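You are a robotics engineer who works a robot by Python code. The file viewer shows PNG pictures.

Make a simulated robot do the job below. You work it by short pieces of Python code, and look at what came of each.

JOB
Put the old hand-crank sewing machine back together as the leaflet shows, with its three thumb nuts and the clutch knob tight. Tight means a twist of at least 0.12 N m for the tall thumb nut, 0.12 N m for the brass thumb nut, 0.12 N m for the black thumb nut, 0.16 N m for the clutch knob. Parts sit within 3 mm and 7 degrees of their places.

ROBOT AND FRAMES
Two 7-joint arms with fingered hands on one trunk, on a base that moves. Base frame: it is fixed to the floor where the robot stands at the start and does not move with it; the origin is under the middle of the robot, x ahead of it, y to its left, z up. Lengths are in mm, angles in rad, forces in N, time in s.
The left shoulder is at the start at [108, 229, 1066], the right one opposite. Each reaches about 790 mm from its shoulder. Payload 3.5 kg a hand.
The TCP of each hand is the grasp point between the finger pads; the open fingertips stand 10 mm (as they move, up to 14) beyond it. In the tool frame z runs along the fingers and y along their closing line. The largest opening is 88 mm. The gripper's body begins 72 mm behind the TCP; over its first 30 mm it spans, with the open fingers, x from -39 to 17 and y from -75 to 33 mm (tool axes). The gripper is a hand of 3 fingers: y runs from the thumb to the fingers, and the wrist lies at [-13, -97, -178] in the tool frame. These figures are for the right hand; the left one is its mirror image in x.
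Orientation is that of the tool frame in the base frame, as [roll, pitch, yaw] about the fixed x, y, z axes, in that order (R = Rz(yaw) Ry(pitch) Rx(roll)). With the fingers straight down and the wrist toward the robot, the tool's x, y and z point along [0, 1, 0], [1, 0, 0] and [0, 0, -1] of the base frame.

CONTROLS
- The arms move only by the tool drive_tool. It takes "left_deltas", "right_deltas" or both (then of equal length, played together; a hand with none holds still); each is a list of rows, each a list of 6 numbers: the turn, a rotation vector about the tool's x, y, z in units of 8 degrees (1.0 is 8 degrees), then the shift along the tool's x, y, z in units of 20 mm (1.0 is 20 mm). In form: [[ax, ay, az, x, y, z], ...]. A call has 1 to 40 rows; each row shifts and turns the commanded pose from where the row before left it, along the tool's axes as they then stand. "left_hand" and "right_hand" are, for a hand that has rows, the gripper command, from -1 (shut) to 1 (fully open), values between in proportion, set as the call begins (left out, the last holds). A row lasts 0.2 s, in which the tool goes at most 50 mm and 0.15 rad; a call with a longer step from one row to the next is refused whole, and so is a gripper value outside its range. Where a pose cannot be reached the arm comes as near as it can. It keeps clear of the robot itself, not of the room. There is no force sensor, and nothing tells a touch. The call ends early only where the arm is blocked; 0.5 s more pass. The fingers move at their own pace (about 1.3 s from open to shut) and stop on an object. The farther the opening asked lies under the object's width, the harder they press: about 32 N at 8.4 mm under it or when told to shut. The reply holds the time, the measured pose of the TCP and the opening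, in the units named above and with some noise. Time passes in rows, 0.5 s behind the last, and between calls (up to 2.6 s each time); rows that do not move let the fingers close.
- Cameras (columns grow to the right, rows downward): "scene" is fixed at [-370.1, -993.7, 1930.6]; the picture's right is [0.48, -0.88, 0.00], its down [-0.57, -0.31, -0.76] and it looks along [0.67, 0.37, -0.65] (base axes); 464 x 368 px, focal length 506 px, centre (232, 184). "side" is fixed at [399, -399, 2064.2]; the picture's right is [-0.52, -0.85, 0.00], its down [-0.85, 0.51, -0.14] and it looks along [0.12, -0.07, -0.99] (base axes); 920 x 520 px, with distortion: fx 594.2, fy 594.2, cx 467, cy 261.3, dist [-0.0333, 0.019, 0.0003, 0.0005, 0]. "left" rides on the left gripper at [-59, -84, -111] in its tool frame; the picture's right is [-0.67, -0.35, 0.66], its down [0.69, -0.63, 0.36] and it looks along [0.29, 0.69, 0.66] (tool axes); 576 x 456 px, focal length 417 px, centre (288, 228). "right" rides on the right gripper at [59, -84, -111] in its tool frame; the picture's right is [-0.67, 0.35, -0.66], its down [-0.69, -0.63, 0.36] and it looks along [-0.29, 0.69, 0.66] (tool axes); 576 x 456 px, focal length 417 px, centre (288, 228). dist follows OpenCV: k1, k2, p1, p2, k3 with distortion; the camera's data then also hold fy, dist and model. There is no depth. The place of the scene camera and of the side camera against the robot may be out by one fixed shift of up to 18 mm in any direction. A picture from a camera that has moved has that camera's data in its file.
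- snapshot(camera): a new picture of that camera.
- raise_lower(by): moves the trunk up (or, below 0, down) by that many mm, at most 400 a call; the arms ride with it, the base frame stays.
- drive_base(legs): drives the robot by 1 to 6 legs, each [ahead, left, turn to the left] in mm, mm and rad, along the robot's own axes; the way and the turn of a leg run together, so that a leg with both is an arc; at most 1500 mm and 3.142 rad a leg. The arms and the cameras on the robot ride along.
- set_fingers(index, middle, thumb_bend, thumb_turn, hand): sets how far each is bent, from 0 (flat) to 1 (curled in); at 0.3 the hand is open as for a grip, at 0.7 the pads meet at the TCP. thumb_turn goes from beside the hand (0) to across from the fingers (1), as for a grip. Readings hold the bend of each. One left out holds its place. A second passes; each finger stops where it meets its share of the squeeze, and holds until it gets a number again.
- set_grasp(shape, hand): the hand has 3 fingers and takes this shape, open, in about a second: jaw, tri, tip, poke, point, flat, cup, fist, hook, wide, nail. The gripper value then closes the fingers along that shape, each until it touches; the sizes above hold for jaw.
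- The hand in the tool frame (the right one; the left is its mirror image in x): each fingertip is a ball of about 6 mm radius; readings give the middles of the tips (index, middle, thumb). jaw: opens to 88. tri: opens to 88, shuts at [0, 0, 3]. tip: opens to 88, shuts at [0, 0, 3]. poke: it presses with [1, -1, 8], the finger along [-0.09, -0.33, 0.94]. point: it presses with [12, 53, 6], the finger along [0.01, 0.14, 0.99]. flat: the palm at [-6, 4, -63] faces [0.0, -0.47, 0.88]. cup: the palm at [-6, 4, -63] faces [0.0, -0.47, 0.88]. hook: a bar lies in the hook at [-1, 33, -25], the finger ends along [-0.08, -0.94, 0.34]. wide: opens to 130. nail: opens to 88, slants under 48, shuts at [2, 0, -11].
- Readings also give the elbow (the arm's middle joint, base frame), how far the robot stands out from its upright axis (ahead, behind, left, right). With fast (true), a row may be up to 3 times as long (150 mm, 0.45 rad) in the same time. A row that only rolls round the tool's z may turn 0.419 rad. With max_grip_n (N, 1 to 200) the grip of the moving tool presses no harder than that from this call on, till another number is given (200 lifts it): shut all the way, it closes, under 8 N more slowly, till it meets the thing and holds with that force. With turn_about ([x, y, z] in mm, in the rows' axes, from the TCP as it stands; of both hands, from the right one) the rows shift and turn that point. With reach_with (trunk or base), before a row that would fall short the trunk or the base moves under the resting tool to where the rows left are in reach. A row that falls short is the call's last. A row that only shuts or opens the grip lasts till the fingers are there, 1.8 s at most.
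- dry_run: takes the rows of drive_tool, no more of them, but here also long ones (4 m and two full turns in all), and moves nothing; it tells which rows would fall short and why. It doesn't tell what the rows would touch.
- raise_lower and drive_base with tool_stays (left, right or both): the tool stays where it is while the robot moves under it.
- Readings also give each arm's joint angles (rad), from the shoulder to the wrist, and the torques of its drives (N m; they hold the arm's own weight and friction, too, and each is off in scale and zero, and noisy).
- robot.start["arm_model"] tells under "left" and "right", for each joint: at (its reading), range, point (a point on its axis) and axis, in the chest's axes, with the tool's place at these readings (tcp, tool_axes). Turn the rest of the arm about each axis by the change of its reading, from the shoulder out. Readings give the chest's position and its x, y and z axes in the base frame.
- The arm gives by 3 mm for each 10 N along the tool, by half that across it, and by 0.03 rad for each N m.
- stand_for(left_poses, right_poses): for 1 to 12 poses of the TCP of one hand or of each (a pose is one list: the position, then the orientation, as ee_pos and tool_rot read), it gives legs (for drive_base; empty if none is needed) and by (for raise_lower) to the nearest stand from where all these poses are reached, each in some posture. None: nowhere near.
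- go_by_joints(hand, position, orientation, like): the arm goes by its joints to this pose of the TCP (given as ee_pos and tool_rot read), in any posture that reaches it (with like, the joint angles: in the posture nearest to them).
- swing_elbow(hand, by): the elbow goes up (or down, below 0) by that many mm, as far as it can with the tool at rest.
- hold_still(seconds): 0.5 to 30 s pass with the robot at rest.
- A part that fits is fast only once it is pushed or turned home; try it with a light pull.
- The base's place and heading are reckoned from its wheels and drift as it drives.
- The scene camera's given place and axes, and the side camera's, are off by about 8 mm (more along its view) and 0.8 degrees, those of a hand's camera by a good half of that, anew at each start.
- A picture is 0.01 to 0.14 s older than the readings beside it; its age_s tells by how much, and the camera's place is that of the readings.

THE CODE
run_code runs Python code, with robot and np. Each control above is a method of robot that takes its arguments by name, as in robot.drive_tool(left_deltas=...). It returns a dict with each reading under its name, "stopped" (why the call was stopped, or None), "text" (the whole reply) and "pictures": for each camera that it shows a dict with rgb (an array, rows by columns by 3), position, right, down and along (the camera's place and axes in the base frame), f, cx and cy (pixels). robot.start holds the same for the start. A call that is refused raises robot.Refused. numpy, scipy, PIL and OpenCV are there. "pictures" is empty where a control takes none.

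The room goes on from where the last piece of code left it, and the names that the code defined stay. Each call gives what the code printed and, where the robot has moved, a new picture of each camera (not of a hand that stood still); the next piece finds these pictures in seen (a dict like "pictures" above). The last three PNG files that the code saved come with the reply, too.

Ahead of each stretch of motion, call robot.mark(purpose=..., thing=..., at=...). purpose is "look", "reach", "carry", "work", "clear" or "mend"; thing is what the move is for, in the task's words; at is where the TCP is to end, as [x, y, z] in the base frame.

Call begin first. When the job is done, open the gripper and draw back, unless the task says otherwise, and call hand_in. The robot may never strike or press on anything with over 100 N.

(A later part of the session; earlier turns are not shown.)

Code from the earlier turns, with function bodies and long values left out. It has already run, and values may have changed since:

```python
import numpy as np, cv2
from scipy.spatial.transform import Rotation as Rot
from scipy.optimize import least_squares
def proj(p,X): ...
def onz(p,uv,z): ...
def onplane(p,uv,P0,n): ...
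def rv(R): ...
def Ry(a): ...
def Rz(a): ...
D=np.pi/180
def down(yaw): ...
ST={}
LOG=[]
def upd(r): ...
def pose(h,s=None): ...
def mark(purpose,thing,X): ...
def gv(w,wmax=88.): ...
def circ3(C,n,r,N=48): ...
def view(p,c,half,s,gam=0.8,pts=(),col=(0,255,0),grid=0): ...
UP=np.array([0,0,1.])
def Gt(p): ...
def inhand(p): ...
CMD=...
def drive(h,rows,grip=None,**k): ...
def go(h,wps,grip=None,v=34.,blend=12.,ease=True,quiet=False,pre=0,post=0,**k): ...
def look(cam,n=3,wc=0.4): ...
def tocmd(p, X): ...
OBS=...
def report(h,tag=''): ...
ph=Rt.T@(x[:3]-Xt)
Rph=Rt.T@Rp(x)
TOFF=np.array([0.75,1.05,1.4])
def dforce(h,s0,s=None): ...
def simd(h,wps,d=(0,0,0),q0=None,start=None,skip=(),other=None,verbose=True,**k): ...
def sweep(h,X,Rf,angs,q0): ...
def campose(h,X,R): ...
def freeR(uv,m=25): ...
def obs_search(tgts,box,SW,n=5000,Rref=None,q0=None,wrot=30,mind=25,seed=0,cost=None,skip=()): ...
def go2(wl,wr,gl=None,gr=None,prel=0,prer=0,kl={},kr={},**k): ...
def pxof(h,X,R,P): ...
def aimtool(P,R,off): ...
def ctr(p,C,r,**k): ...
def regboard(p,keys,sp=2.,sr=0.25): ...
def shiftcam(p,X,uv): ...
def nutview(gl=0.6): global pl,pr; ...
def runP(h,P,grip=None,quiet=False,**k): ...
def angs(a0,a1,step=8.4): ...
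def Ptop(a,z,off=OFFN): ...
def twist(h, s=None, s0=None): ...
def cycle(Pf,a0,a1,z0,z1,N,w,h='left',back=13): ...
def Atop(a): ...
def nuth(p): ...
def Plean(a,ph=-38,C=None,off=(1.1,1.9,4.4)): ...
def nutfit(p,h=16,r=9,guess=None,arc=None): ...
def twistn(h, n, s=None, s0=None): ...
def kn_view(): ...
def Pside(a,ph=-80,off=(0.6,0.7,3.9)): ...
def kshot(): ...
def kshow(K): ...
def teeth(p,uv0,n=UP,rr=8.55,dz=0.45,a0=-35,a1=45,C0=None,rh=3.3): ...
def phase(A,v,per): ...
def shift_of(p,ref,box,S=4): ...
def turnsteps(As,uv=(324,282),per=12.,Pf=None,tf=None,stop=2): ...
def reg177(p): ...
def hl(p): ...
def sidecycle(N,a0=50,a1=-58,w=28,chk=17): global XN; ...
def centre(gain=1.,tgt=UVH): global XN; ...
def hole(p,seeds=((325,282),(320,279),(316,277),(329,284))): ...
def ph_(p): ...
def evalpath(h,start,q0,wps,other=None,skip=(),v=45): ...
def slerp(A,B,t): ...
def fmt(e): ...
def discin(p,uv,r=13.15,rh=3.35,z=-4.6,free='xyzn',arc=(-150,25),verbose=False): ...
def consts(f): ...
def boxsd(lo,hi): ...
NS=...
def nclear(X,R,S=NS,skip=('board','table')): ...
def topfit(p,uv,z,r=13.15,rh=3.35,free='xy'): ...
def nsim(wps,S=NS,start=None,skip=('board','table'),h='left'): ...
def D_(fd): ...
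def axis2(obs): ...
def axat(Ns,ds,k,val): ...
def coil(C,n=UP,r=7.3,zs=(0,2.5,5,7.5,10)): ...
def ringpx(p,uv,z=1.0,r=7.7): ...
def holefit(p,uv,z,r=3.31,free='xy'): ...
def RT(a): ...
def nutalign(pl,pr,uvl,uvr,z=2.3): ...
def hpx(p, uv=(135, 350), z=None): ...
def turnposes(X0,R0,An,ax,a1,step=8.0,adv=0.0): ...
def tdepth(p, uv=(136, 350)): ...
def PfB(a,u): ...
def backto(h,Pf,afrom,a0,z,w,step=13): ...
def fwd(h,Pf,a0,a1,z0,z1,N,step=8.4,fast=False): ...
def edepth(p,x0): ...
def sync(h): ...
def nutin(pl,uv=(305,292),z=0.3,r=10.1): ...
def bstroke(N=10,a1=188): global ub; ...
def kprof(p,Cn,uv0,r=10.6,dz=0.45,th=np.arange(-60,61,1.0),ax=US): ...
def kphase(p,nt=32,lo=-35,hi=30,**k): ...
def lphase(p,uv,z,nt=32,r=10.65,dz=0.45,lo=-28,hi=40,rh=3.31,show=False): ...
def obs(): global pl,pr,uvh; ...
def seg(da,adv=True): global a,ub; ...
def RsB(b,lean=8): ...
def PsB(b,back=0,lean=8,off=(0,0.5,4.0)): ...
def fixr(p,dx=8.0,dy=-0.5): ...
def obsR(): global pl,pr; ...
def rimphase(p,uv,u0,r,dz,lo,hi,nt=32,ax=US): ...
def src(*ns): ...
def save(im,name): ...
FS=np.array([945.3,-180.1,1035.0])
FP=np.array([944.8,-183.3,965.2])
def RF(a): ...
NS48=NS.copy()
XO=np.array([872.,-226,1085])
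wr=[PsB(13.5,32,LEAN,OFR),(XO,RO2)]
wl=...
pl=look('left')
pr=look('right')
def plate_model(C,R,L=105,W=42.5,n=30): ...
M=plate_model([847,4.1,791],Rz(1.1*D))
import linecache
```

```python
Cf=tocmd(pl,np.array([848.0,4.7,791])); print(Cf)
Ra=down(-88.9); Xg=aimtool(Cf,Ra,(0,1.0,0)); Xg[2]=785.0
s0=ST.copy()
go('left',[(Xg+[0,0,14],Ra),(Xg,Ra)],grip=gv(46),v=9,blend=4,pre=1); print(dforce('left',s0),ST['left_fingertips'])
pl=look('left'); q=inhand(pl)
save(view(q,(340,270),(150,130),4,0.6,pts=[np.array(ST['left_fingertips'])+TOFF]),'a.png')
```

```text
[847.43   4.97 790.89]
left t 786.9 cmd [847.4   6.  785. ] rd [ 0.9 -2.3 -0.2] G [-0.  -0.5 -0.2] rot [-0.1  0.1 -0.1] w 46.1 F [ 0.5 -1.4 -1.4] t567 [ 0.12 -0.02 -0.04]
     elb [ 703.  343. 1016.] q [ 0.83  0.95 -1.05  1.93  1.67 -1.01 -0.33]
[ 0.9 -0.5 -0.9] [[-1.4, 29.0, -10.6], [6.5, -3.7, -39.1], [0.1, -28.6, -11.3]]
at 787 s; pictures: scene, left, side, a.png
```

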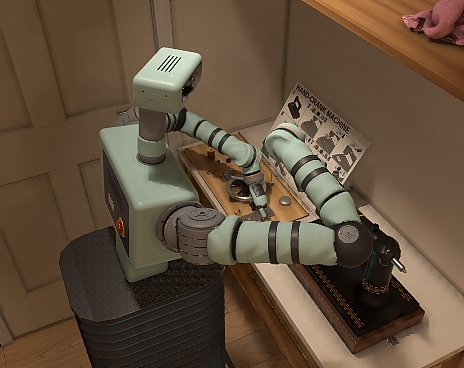

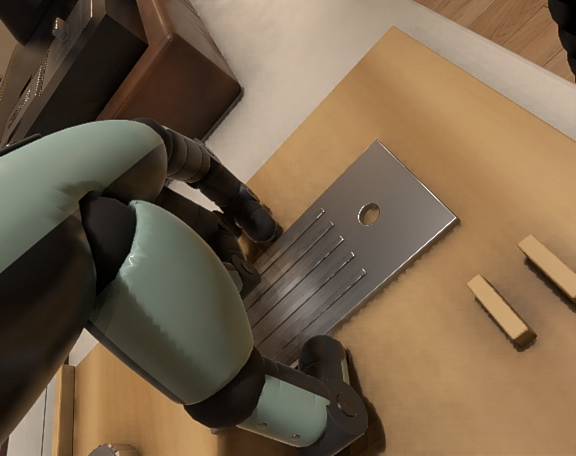

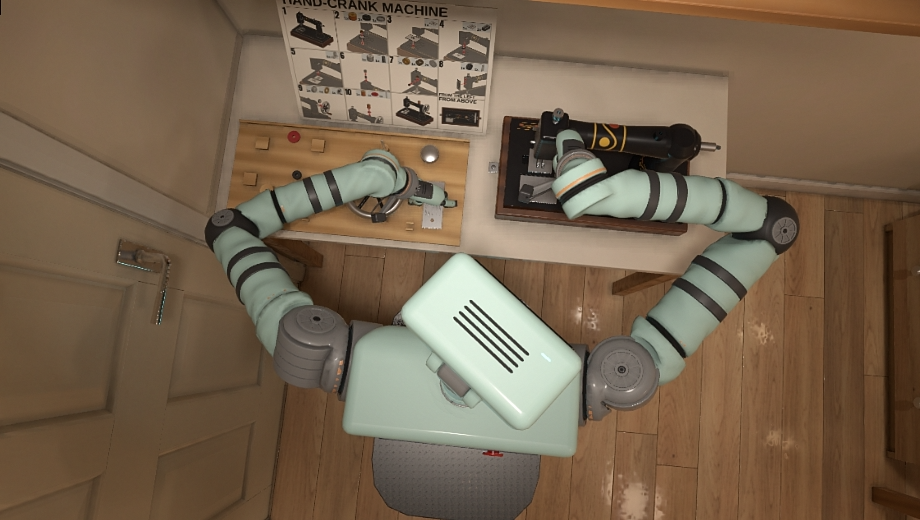

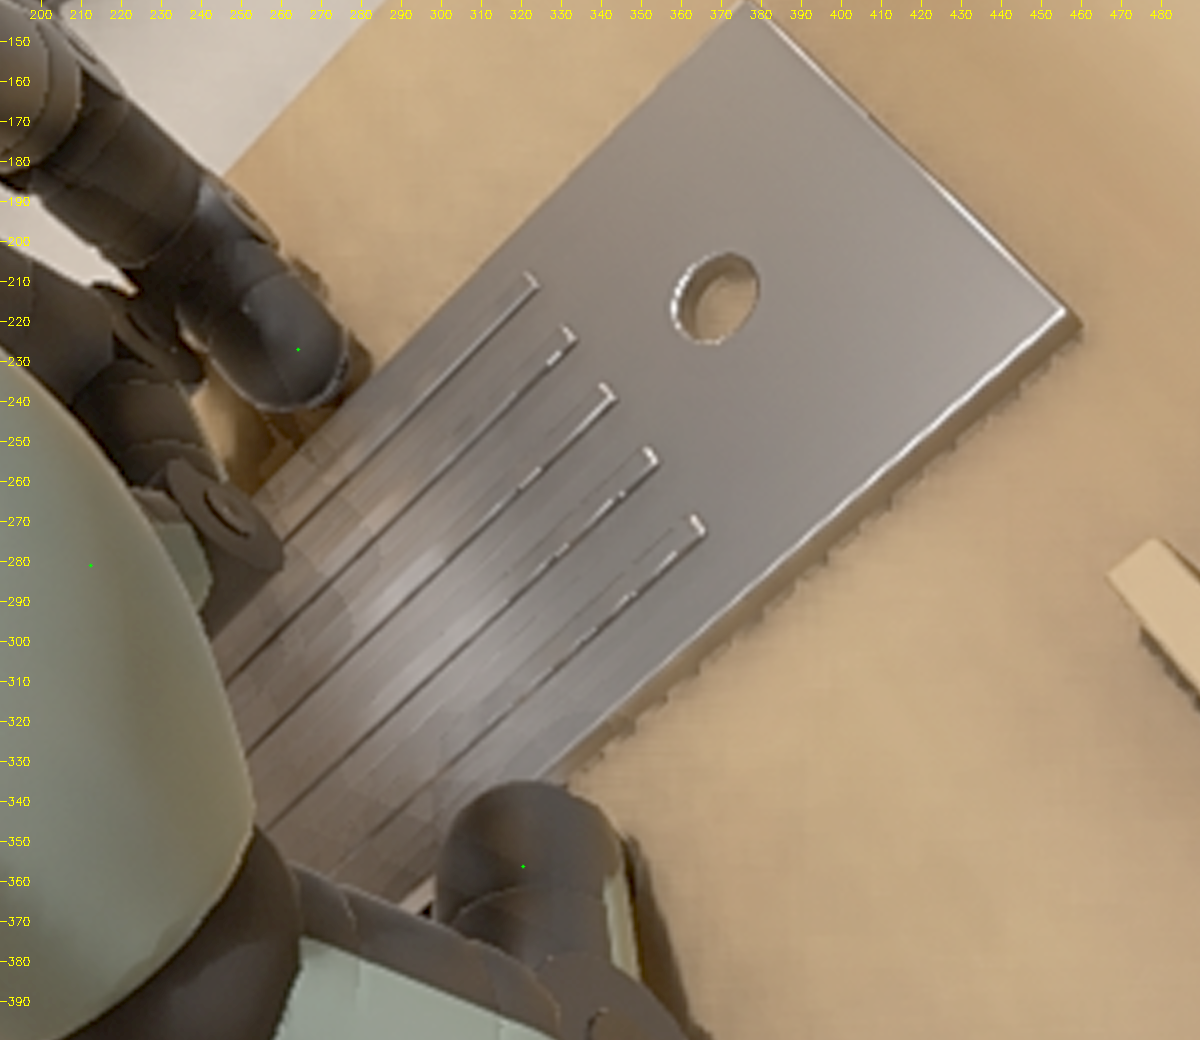

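```python
for z in (-5,-6,-7):
    P0=np.array([0,0,z]); a,b,h=[onplane(q,uv,P0,UP) for uv in((377.5,140),(456,217.7),(368.6,214.3))]
    ribs=[onplane(q,uv,P0,UP) for uv in((322.7,210),(332.5,223),(341.5,237.5),(352.5,253.5),(364.7,270.5))]
    print(z,a.round(1),b.round(1),h.round(1),np.linalg.norm(a-b).round(1),np.round(ribs,1)[:,:2].tolist())
print(Gt(pl)[0])
```

```text
-5 [-52.5  23.4  -5. ] [-52.4 -19.8  -5. ] [-34.4   2.3  -5. ] 43.1 [[-22.5, 18.3], [-22.8, 10.5], [-22.6, 3.1], [-22.7, -4.8], [-22.9, -12.6]]
-6 [-52.5  22.3  -6. ] [-52.4 -20.4  -6. ] [-34.5   1.4  -6. ] 42.7 [[-22.8, 17.3], [-23.1, 9.6], [-22.9, 2.3], [-23.0, -5.6], [-23.2, -13.3]]
-7 [-52.5  21.3  -7. ] [-52.4 -21.   -7. ] [-34.7   0.6  -7. ] 42.3 [[-23.1, 16.3], [-23.4, 8.7], [-23.2, 1.4], [-23.3, -6.3], [-23.5, -14.0]]
[847.68   5.11 784.87]
at 787 s; pictures: none, as the robot has not moved
```

```python
mark('reach','face plate',Xg-[0,0,2.5])
drive('left',[[0,0,0,0,0,0.07]],grip=None) if False else None
drive('left',[[0,0,0,0,0,0.08],[0,0,0,0,0,0.045]]+[[0]*6]*3,-1,max_grip_n=10); report('left'); print(ST['left_fingertips'])
pl=look('left'); q=inhand(pl)
save(view(q,(340,270),(150,140),4,0.6,pts=[np.array(ST['left_fingertips'])+TOFF]),'a.png')
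```

```text
left t 788.1 cmd [847.4   6.  782.5] rd [ 1.1 -2.2  2. ] G [ 0.  -0.4  2. ] rot [-0.2 -0.  -0. ] w 39.8 F [ 0.8 -0.   4. ] t567 [-0.06 -0.3  -0.02]
[[-0.6, 25.1, -11.4], [7.0, -3.1, -44.3], [-0.2, -26.4, -11.9]]
at 788 s; pictures: scene, left, side, a.png
```

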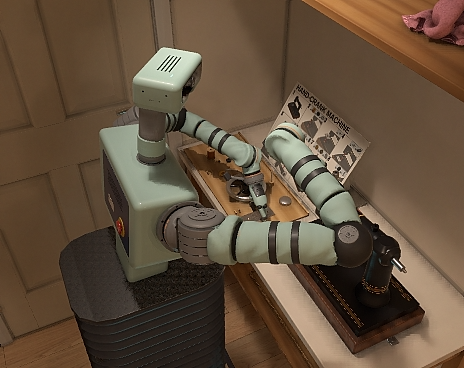

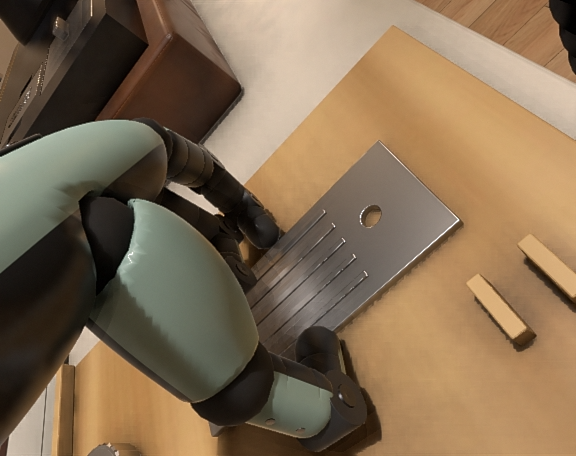

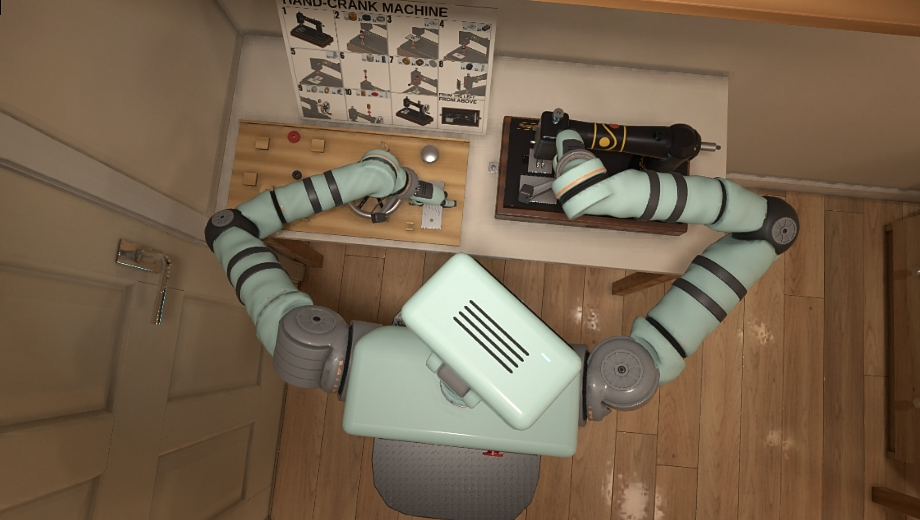

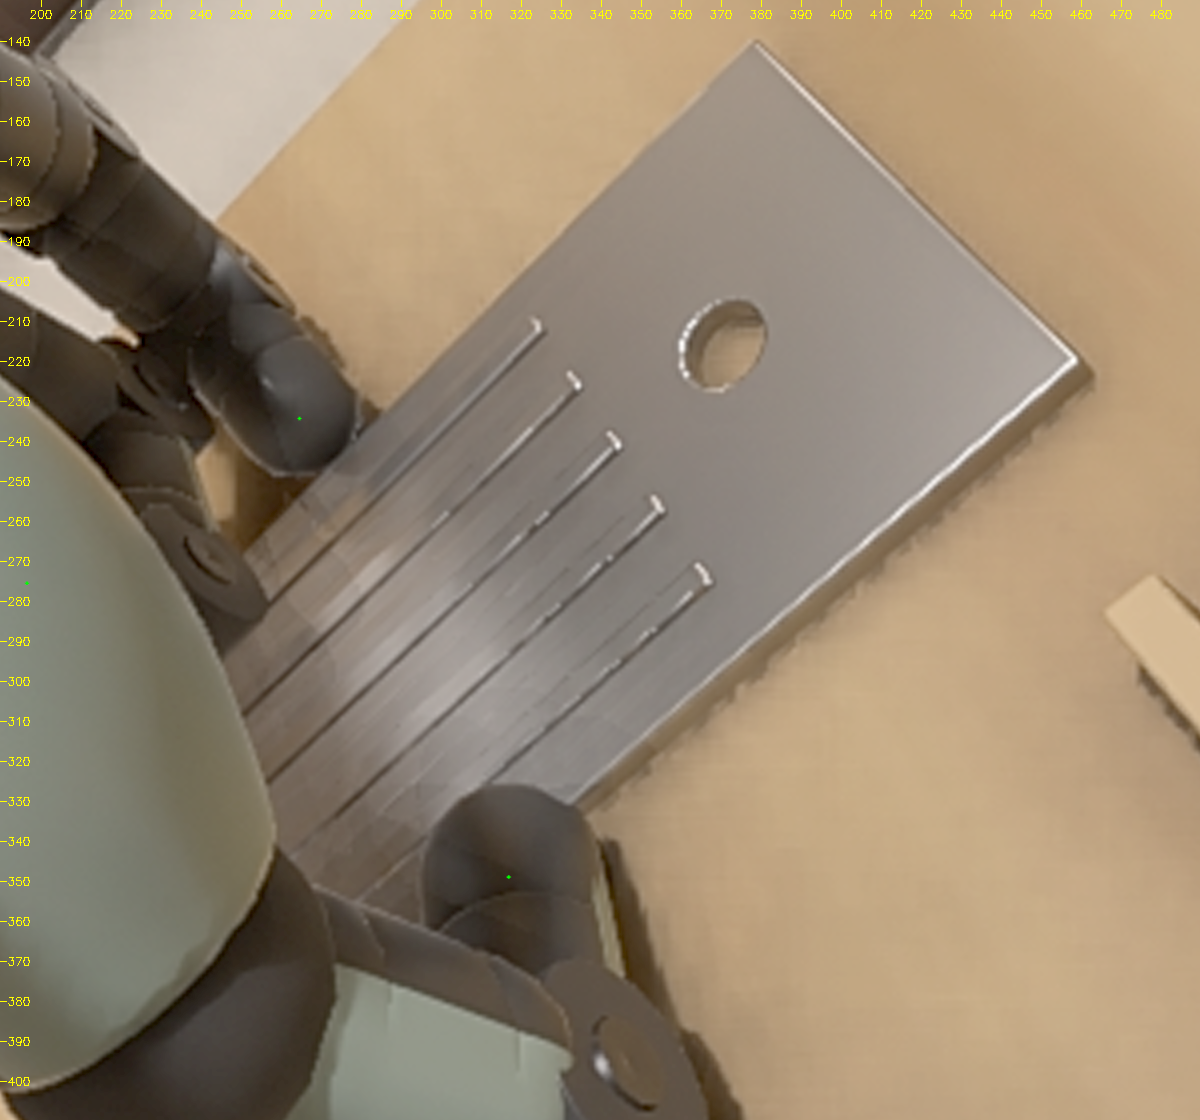

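```python
mark('carry','face plate',[945,-196,1000])
drive('left',[[0,0,0,0,0,-0.15],[0,0,0,0,0,-0.3],[0,0,0,0,0,-0.35],[0,0,0,0,0,-0.25]]); report('left'); print(ST['left_fingertips'])
pl=look('left'); q=inhand(pl)
save(view(q,(340,270),(150,140),4,0.6,pts=[np.array(ST['left_fingertips'])+TOFF]),'a.png')
```

```text
left t 789.4 cmd [847.4   6.  803.5] rd [-0.7  0.1  0.4] G [ 0.4 -0.8  0.7] rot [-0.1 -0.1 -0.1] w 38.1 F [ 0.3 -0.6 -1.1] t567 [ 0.19  0.05 -0.02]
[[-1.1, 25.3, -9.7], [7.1, -2.1, -47.2], [0.3, -26.4, -10.9]]
at 789 s; pictures: scene, left, side, a.png
```

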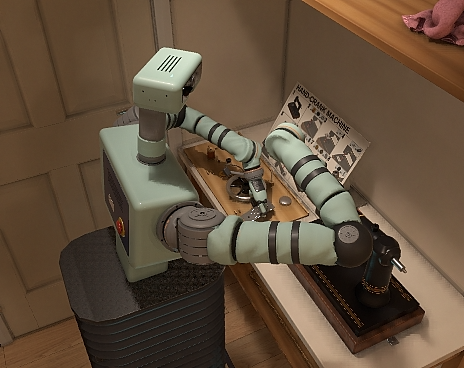

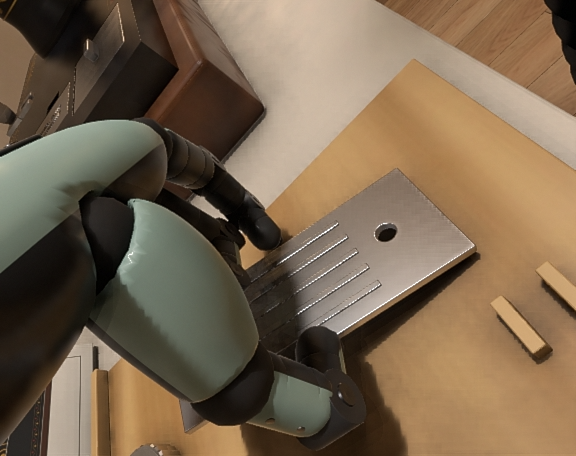

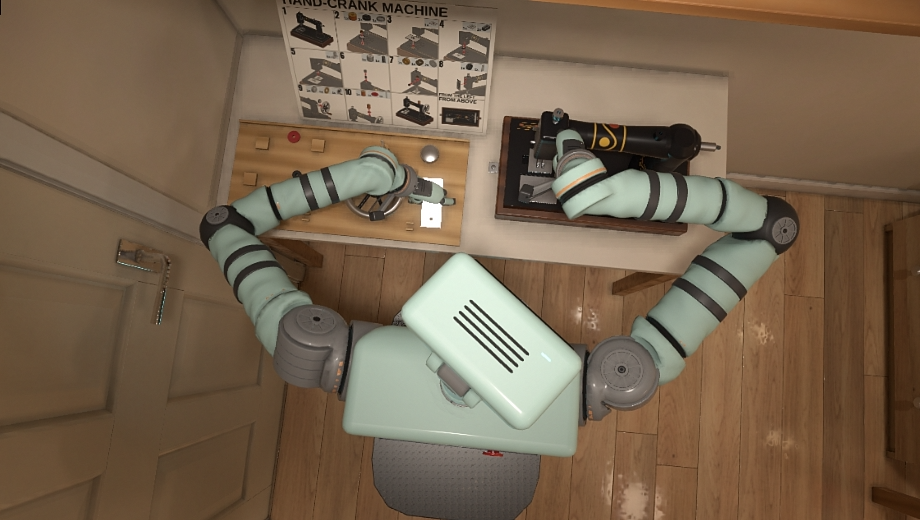

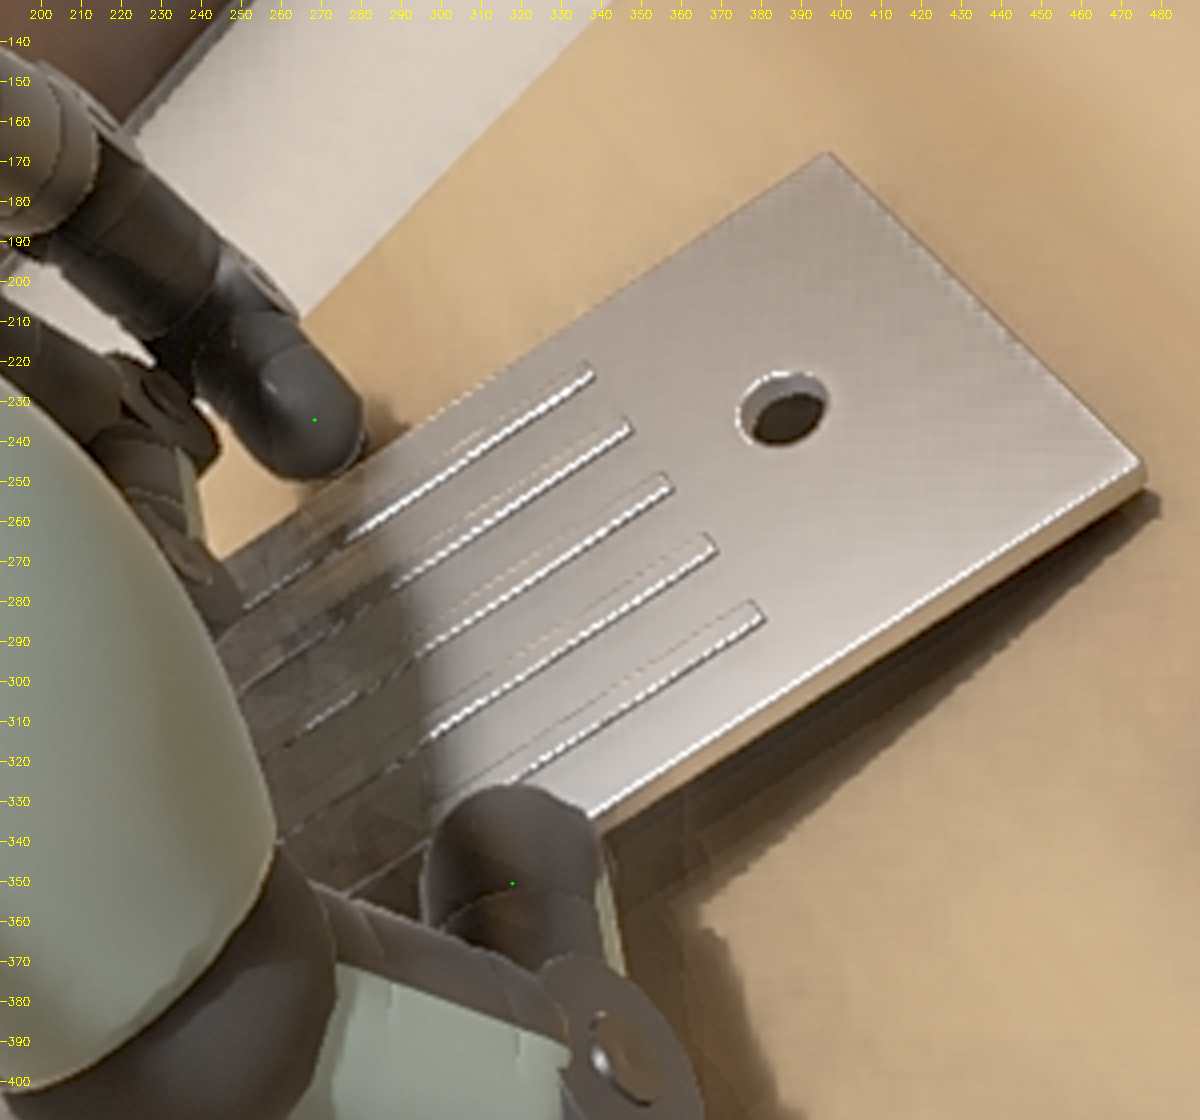

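```python
PK={'a':(-52.5,21.3,0),'b':(-52.5,-21.3,0),'h':(-34.7,0,0),'r1':(-23,16,-0.5),'r2':(-23,8.1,-0.5),'r3':(-23,0.4,-0.5),'r4':(-23,-7.4,-0.5),'r5':(-23,-15.2,-0.5),'c':(52.5,-21.3,0),'d':(52.5,21.3,0),'h2':(34.7,0,0)}
def pfit(q,ob,x0=(0,1,-6,0,0,0),pri=(3,3,3,40,40,10),verbose=True):
    x0=np.array(x0,float)
    def rr(x):
        R=Rot.from_rotvec(x[3:]*D).as_matrix()
        return np.r_[np.concatenate([(proj(q,x[:3]+R@np.array(PK[k],float)).ravel()-uv)/0.5 for k,uv in ob.items()]),(x-x0)/np.array(pri)]
    f=least_squares(rr,x0,loss='soft_l1')
    if verbose: print(f.x.round(2),(f.fun[:-6]*0.5).round(1))
    return f.x
x=pfit(q,{'a':(396.5,167.5),'b':(475,245),'h':(385.5,231.7),'r1':(337,221.5),'r2':(346.7,235),'r3':(356.7,249.5),'r4':(367.5,265),'r5':(379.2,282),'c':(186,431)})
Rp_=Rot.from_rotvec(x[3:]*D).as_matrix(); Xt,Rt_=Gt(pl)
for k in 'abcd': print(k,(Xt+Rt_@(x[:3]+Rp_@(np.array(PK[k])+[0,0,3]))).round(1))
Mt=plate_model(x[:3],Rp_,W=42.6)
save(view(q,(320,300),(170,150),3.5,0.6,pts=[Mt]),'a.png')
```

```text
[-0.5  -0.59 -5.06 -0.   17.32 -1.27] [ 0.2  0.6  0.3 -1.9  0.8 -0.1 -1.7 -0.3 -1.4  0.  -0.9  0.  -0.1  0.4  0.7  0.6  0.1 -0.4]
a [798.5 -17.  790.4]
b [796.8  25.6 790.3]
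c [896.9  29.7 821.6]
d [898.6 -12.8 821.8]
at 789 s; pictures: a.png
```

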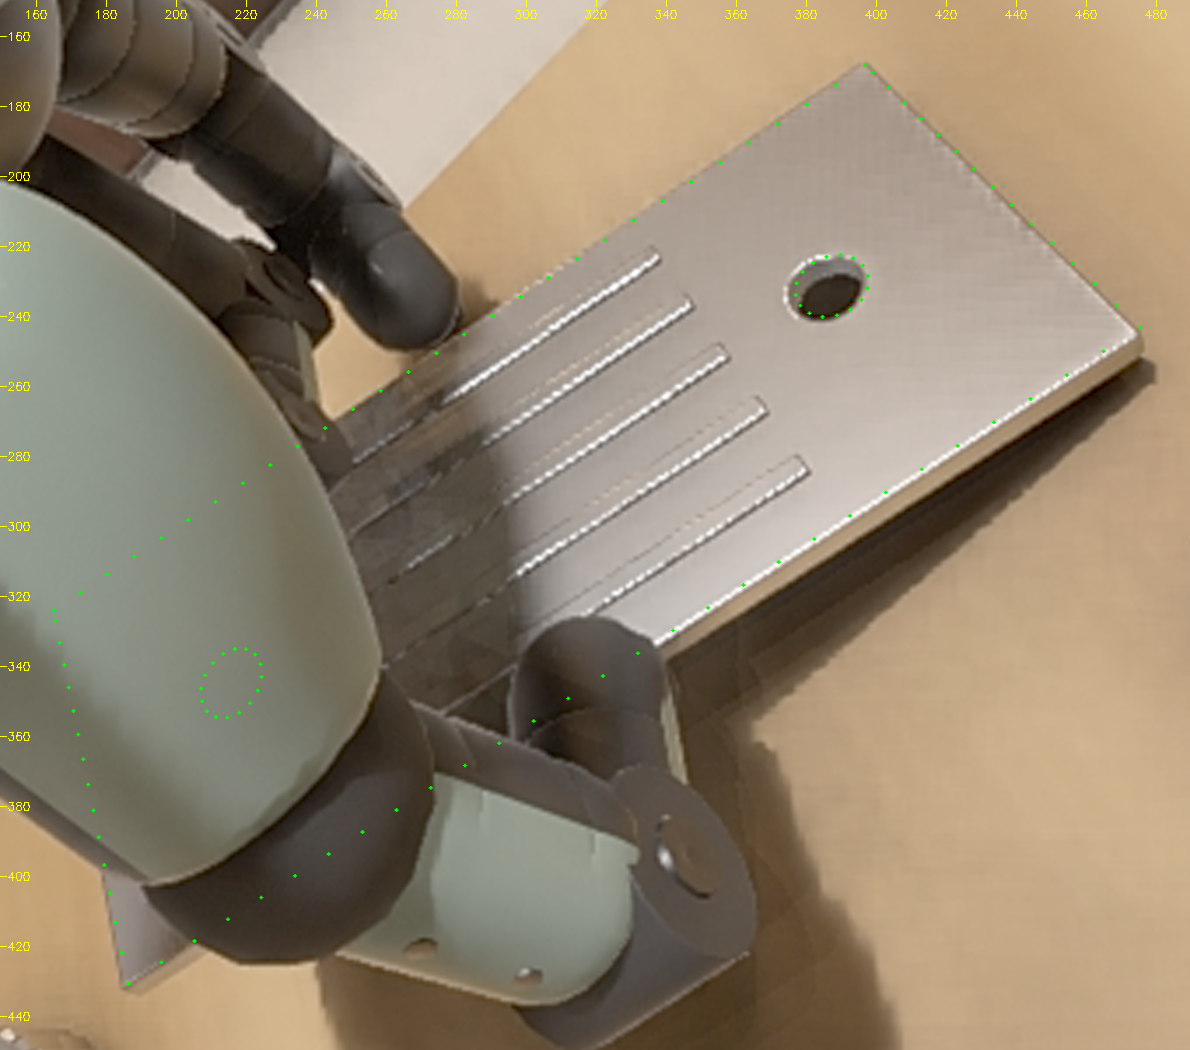

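```python
p2=look('left'); print(p2['st']['clock'],pl['st']['clock'],np.abs(p2['rgb'].astype(int)-pl['rgb'])[160:340,330:490].mean())
print(rv(Rph)/D, ph)
Xt,Rt_=Gt(p2)
for uv in [(523,234),(540,264),(490,302),(502,295),(537,271),(546,262)]:
    print(uv,onz(p2,uv,794).round(1))
save(view(p2,(500,300),(76,70),7,0.7),'a.png')
```

```text
789.4 789.4 1.0808796296296297
[-122.52 -117.6    13.23] [-1.61  0.16 -4.89]
(523, 234) [785.2  32.8 794. ]
(540, 264) [787.8  42.1 794. ]
(490, 302) [803.7  42.1 794. ]
(502, 295) [800.1  42.6 794. ]
(537, 271) [789.6  43.  794. ]
(546, 262) [786.5  42.6 794. ]
at 789 s; pictures: a.png
```

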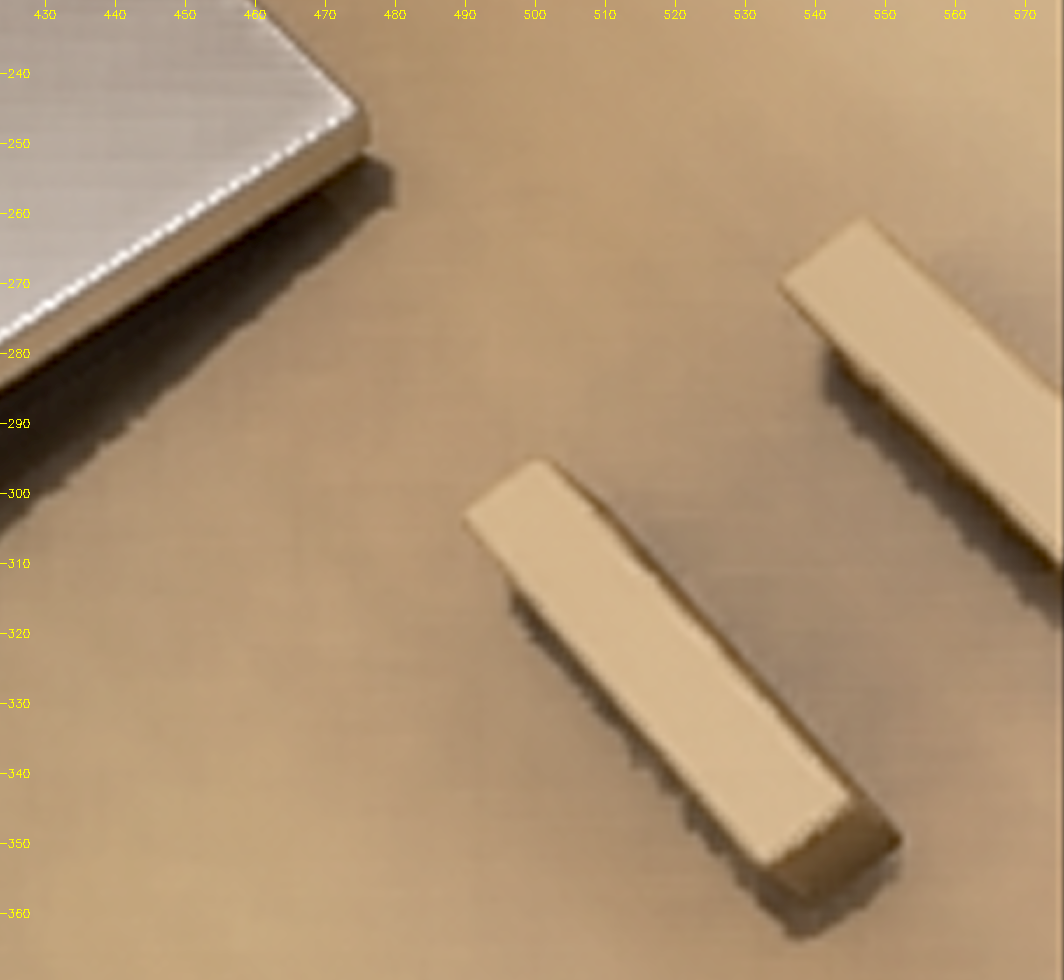

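```python
print(Rph.round(2))
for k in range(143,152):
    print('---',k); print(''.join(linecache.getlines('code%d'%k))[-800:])
```

```text
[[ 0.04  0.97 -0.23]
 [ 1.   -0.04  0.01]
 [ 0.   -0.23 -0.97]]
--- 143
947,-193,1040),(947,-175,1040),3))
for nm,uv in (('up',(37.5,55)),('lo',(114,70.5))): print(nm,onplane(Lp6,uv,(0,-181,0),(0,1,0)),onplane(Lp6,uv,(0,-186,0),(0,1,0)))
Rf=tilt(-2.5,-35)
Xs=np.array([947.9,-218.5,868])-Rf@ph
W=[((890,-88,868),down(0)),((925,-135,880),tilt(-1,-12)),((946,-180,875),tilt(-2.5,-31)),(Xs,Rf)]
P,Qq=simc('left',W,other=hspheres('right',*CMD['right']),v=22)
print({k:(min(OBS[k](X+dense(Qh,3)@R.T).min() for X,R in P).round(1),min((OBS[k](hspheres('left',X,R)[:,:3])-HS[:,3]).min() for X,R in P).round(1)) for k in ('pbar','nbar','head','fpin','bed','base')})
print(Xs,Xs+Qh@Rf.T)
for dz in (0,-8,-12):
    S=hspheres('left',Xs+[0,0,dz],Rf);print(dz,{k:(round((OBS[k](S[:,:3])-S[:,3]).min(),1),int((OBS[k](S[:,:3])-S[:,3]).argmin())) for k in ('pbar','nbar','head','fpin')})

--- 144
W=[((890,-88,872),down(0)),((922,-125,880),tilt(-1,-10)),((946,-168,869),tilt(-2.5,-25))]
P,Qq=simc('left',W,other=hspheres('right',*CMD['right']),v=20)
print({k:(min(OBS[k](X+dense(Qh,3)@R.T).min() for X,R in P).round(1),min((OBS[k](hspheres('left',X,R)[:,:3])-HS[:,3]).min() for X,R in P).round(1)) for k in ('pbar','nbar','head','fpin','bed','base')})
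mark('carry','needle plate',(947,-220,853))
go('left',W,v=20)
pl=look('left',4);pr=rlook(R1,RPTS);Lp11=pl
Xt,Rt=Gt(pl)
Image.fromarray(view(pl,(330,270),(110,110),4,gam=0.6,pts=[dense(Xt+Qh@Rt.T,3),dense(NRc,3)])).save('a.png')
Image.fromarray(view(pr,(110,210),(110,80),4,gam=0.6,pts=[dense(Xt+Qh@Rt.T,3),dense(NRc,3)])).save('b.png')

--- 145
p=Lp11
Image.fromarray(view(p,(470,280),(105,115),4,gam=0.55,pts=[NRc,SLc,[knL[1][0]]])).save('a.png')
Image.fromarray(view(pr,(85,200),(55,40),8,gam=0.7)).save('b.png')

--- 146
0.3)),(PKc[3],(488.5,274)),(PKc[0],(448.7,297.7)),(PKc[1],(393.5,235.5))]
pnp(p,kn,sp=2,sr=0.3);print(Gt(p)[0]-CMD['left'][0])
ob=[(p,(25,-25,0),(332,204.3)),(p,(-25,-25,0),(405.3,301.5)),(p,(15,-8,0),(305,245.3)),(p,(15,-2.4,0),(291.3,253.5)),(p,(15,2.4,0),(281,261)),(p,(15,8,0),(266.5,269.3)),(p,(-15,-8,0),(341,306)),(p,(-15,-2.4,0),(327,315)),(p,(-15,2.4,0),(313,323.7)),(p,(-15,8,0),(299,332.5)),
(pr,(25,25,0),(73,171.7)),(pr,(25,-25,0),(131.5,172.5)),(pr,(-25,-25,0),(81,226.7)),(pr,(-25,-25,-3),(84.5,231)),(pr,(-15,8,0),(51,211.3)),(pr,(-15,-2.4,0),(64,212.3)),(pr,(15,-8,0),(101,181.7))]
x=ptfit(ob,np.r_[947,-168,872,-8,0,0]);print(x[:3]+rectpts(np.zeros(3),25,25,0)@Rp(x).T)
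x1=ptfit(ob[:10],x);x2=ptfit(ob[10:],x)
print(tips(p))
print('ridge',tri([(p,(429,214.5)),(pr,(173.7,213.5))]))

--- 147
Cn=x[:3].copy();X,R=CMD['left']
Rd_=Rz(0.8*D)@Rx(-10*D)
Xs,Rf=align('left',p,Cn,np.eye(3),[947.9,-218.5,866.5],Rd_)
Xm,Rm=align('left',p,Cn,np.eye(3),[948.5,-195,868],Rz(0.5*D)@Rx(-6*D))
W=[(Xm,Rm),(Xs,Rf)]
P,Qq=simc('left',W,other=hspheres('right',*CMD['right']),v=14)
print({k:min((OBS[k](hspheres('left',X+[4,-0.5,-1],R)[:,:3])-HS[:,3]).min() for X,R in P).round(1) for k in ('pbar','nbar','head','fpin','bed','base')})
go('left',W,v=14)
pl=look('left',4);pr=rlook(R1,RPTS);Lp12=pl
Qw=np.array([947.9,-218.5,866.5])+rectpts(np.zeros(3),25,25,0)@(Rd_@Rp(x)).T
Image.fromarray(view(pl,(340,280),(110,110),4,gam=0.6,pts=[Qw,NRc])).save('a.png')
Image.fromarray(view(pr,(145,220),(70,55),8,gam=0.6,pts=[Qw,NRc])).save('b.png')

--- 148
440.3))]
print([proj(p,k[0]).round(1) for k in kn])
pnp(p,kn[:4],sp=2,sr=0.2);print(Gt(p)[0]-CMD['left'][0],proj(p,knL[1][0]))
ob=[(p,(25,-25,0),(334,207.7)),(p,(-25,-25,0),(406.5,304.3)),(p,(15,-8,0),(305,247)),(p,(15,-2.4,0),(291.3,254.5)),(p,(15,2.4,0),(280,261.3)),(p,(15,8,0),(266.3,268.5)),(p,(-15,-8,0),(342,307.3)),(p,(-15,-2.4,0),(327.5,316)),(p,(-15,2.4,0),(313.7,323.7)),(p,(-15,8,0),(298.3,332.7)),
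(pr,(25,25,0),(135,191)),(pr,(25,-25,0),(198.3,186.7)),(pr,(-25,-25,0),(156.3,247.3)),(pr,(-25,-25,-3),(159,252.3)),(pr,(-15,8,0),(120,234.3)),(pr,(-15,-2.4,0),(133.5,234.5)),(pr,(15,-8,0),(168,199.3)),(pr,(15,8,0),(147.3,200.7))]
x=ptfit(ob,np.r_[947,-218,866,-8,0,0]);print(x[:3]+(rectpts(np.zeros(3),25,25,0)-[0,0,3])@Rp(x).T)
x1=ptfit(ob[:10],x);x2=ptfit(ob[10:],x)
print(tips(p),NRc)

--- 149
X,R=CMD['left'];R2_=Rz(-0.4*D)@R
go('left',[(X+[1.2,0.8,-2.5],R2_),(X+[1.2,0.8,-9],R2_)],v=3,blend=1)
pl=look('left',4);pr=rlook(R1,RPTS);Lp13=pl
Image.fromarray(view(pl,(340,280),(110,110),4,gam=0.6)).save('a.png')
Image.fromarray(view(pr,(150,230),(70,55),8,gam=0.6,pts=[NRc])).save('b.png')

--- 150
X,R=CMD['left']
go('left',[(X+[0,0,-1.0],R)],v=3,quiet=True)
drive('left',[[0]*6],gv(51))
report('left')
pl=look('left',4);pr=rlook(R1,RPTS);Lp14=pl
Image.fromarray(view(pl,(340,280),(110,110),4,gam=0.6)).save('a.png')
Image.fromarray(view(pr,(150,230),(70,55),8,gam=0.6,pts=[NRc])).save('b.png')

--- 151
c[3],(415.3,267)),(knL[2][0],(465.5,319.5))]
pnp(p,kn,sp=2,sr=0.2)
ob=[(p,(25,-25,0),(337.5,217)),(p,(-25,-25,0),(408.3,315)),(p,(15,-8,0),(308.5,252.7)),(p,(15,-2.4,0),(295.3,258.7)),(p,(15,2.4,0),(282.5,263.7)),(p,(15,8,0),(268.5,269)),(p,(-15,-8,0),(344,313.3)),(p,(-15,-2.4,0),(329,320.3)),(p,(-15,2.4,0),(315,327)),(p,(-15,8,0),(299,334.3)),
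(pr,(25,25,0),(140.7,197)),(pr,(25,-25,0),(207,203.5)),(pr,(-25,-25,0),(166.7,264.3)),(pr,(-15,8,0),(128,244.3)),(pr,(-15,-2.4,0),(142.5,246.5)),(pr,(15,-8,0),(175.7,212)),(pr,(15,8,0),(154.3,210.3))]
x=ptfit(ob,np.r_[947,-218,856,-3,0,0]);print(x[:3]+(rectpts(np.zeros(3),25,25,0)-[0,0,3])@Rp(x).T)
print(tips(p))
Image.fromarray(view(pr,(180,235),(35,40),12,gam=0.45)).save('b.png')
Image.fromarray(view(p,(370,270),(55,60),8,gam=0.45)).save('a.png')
at 789 s; pictures: none, as the robot has not moved
```

```python
Rlev=down(-88.9-8)@Rp_.T   # plate frame = down(-96.9)
Ct=tocmd(pl,np.array([795.0,50.4,797.0])); Ct[2]=796.8
Xs_=Ct-Rlev@x[:3]; print(Ct,Xs_,rv(Rlev@Ra.T)/D)
wps=[(np.array([843,8,810.]),slerp(Ra,Rlev,0.5)),(Xs_+[3,-3,11],Rlev),(Xs_+[0,0,4],Rlev)]
P,Q=simd('left',wps+[(Xs_,Rlev)],skip=('fplate','board','table'),v=16,blend=6)
NS40=NS.copy(); NS40[:5,1]+=np.array([7,6,5,3,1]); NS40[6:11,1]-=np.array([8,7,5,3,1])
nsim(wps+[(Xs_,Rlev)],S=NS48,skip=('board','table','fplate'))
print(min(min(OBS[k](X+Mt@R.T).min() for k in('wheel','crank','knob')) for X,R in P), [round((X+Mt@R.T)[:,2].min()-3,1) for X,R in P])
go('left',wps,v=16,blend=6); print(ST['left_fingertips'])
pl=look('left'); q=inhand(pl)
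save(view(q,(320,290),(190,160),3,0.6,pts=[Mt]),'a.png')
```

```text
[795.1   50.61 796.8 ] [793.99  50.16 791.82] [ 0.88 17.32 -9.21]
left rows 11 err 0.1 dq 0.07 m 0.56 min|q6| 1.05 q [ 0.85  1.03 -1.09  1.86  2.17 -1.27 -0.5 ] elb [ 705.  358. 1034.] 
    clear [(9.8, 'crank', 6, 5), (2.9, 'wheel', 6, 10)] 
nclear 19 [(-1.9, 'wheel', 8, 15), (10.7, 'crank', 10, 9), (87.0, 'knob', 13, 0)]
5.15514449900914 [np.float64(791.0), np.float64(793.5), np.float64(797.1), np.float64(800.7), np.float64(803.8), np.float64(804.2), np.float64(804.4), np.float64(804.6), np.float64(804.1), np.float64(797.9), np.float64(793.8)]
left t 791.8 cmd [794.   50.2 795.8] rd [-1.7  0.9 -0.1] G [-0.9  2.5  0.7] rot [ 0.   0.2 -0. ] w 38.0 F [ 0.4 -1.9 -3.9] t567 [ 0.32 -0.06  0.08]
     elb [ 701.  361. 1038.] q [ 0.85  1.04 -1.08  1.88  2.18 -1.27 -0.49]
[[-1.1, 25.3, -9.7], [6.8, -1.7, -49.2], [0.3, -26.4, -10.9]]
at 792 s; pictures: scene, left, side, a.png
```

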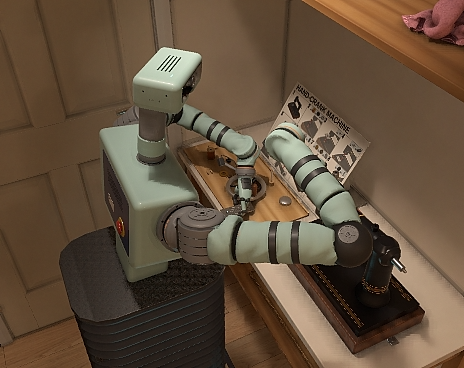

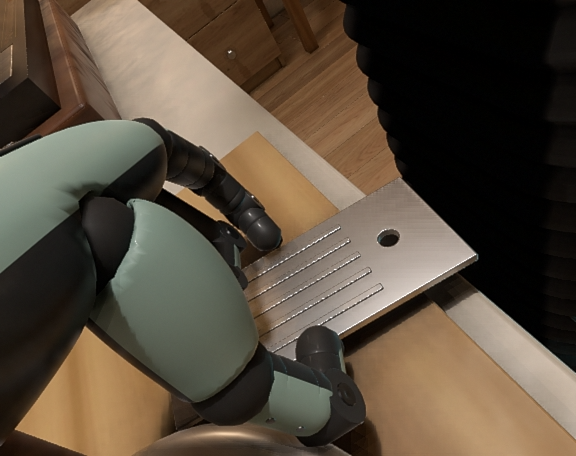

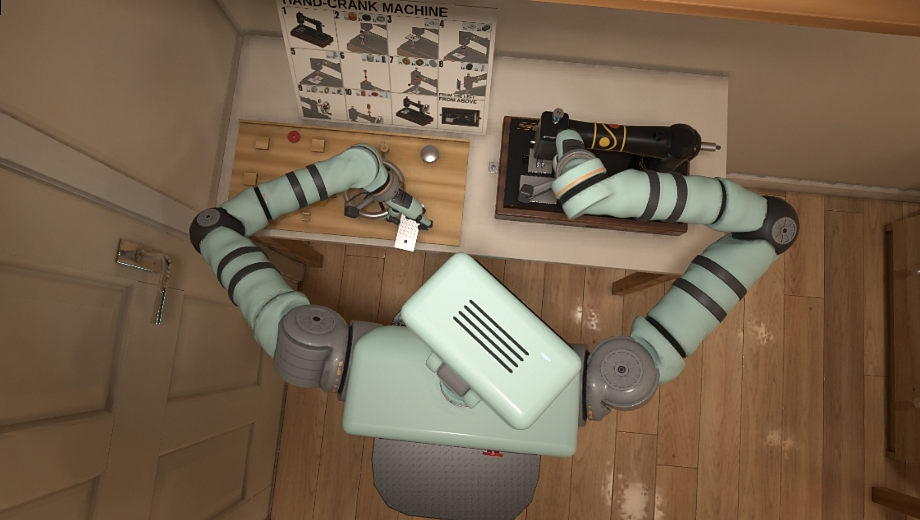

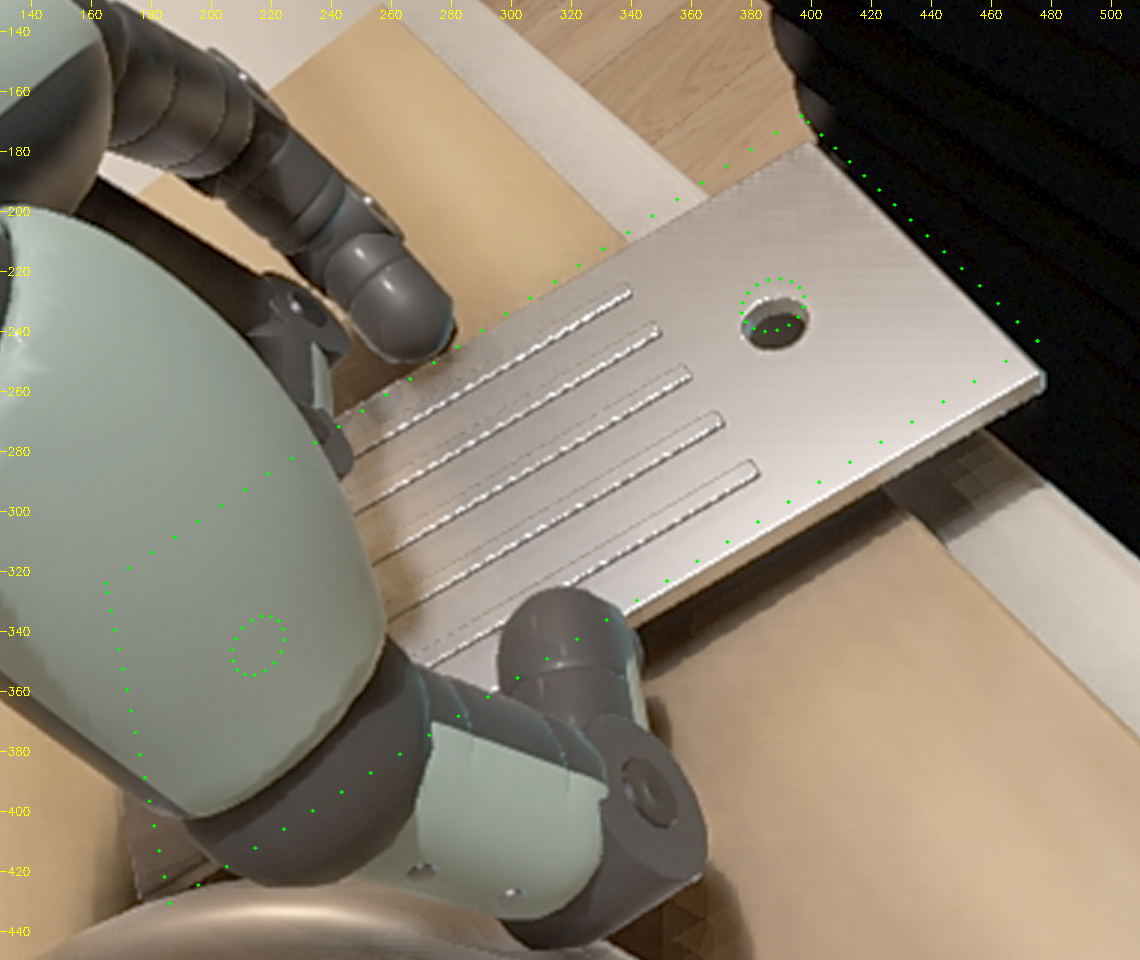

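```python
x=pfit(q,{'a':(400.5,176.5),'b':(477.5,254),'h':(388,237.7),'r1':(339.5,225.5),'r2':(349,238.7),'r3':(359,253),'r4':(369.7,268.5),'r5':(381.3,285),'c':(175,429)},x0=x)
Rp_=Rot.from_rotvec(x[3:]*D).as_matrix(); Xt,Rt_=Gt(pl); Mt=plate_model(x[:3],Rp_,W=42.6)
print('centre',Xt+Rt_@x[:3],[(k,(Xt+Rt_@(x[:3]+Rp_@(np.array(PK[k])+[0,0,3]))).round(1)) for k in 'abcd'])
print(nclear(Xt,Rt_,NS40,('board','table','fplate')))
for dv,du,tl in ((0,0,17),(-4,-2,17),(-4,-2,10),(-5,-3,8)):
    R=down(-97)@Ry(-tl*D); X=np.array([794+du,50.4+dv,791.8]); print(dv,du,tl,nclear(X,R,NS40,('board','table','fplate'))[:2],nclear(X,R,NS48,('board','table','fplate'))[:1])
rim=np.vstack([circ3([869,135,811+7*np.sin(a)],UP,60+7*np.cos(a),120) for a in (0,0.8,1.57)])
save(view(pl,(280,400),(130,56),6,0.6,pts=[rim]),'a.png')
```

```text
[-0.76 -1.42 -5.88  0.87 22.49 -1.25] [-0.   0.7  0.6 -2.   1.2 -0.4 -1.8 -0.5 -1.3  0.1 -0.9  0.3 -0.1  0.6  0.7  1.3  0.1 -0.6]
centre [794.45  52.46 801.83] [('a', array([740.2,  37.8, 793.9])), ('b', array([745.4,  80.1, 794.5])), ('c', array([849.2,  67.2, 803.7])), ('d', array([844. ,  24.9, 803.2]))]
[(0.8, 'wheel', 8), (23.6, 'crank', 11), (123.8, 'knob', 15)]
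0 0 17 [(0.1, 'wheel', 9), (22.7, 'crank', 11)] [(-0.7, 'wheel', 9)]
-4 -2 17 [(2.9, 'wheel', 9), (24.3, 'crank', 11)] [(1.8, 'wheel', 9)]
-4 -2 10 [(6.1, 'wheel', 9), (34.0, 'crank', 11)] [(5.0, 'wheel', 9)]
-5 -3 8 [(8.2, 'wheel', 9), (37.7, 'crank', 11)] [(7.1, 'wheel', 9)]
at 792 s; pictures: a.png
```

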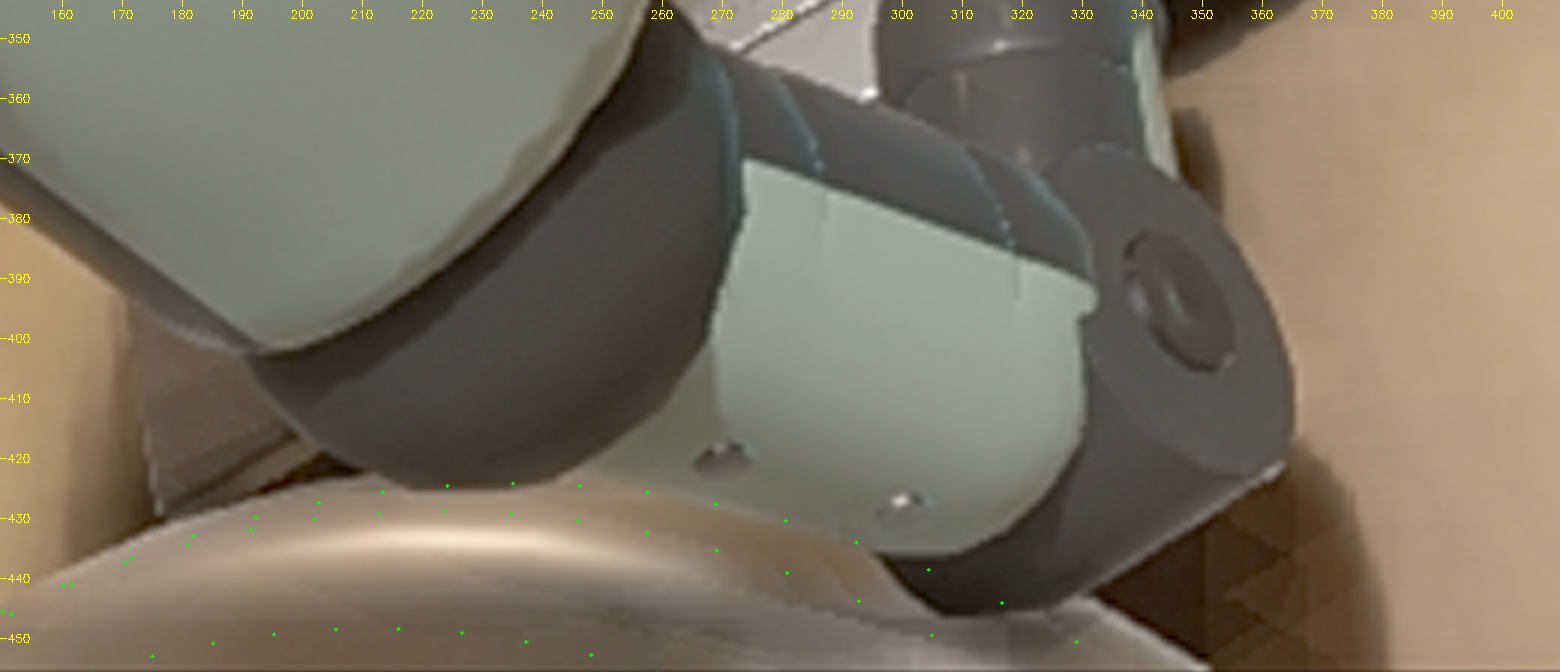

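```python
Rq=down(-97)@Ry(-13*D); Xq=np.array([793.3,45.8,796.9])-Rq@x[:3]; print(Xq,CMD['left'][0])
s0=ST.copy()
go('left',[(Xq+[0,0,3.5],Rq),(Xq,Rq)],v=4,blend=2); print(dforce('left',s0))
pl=look('left'); q=inhand(pl)
save(view(q,(320,290),(190,160),3,0.6,pts=[Mt]),'a.png')
```

```text
[792.55  44.46 791.  ] [793.99  50.16 795.82]
left t 794.1 cmd [792.6  44.5 791. ] rd [-0.2 -0.5  3. ] G [ 0.2 -0.   2.4] rot [-0.2  0.1 -0.2] w 38.2 F [ 0.5 -0.1  5.4] t567 [-0.42 -0.33 -0.07]
     elb [ 698.  366. 1035.] q [ 0.81  1.06 -1.07  1.94  2.06 -1.2  -0.48]
[ 0.1  2.4 10.2]
at 794 s; pictures: scene, left, side, a.png
```

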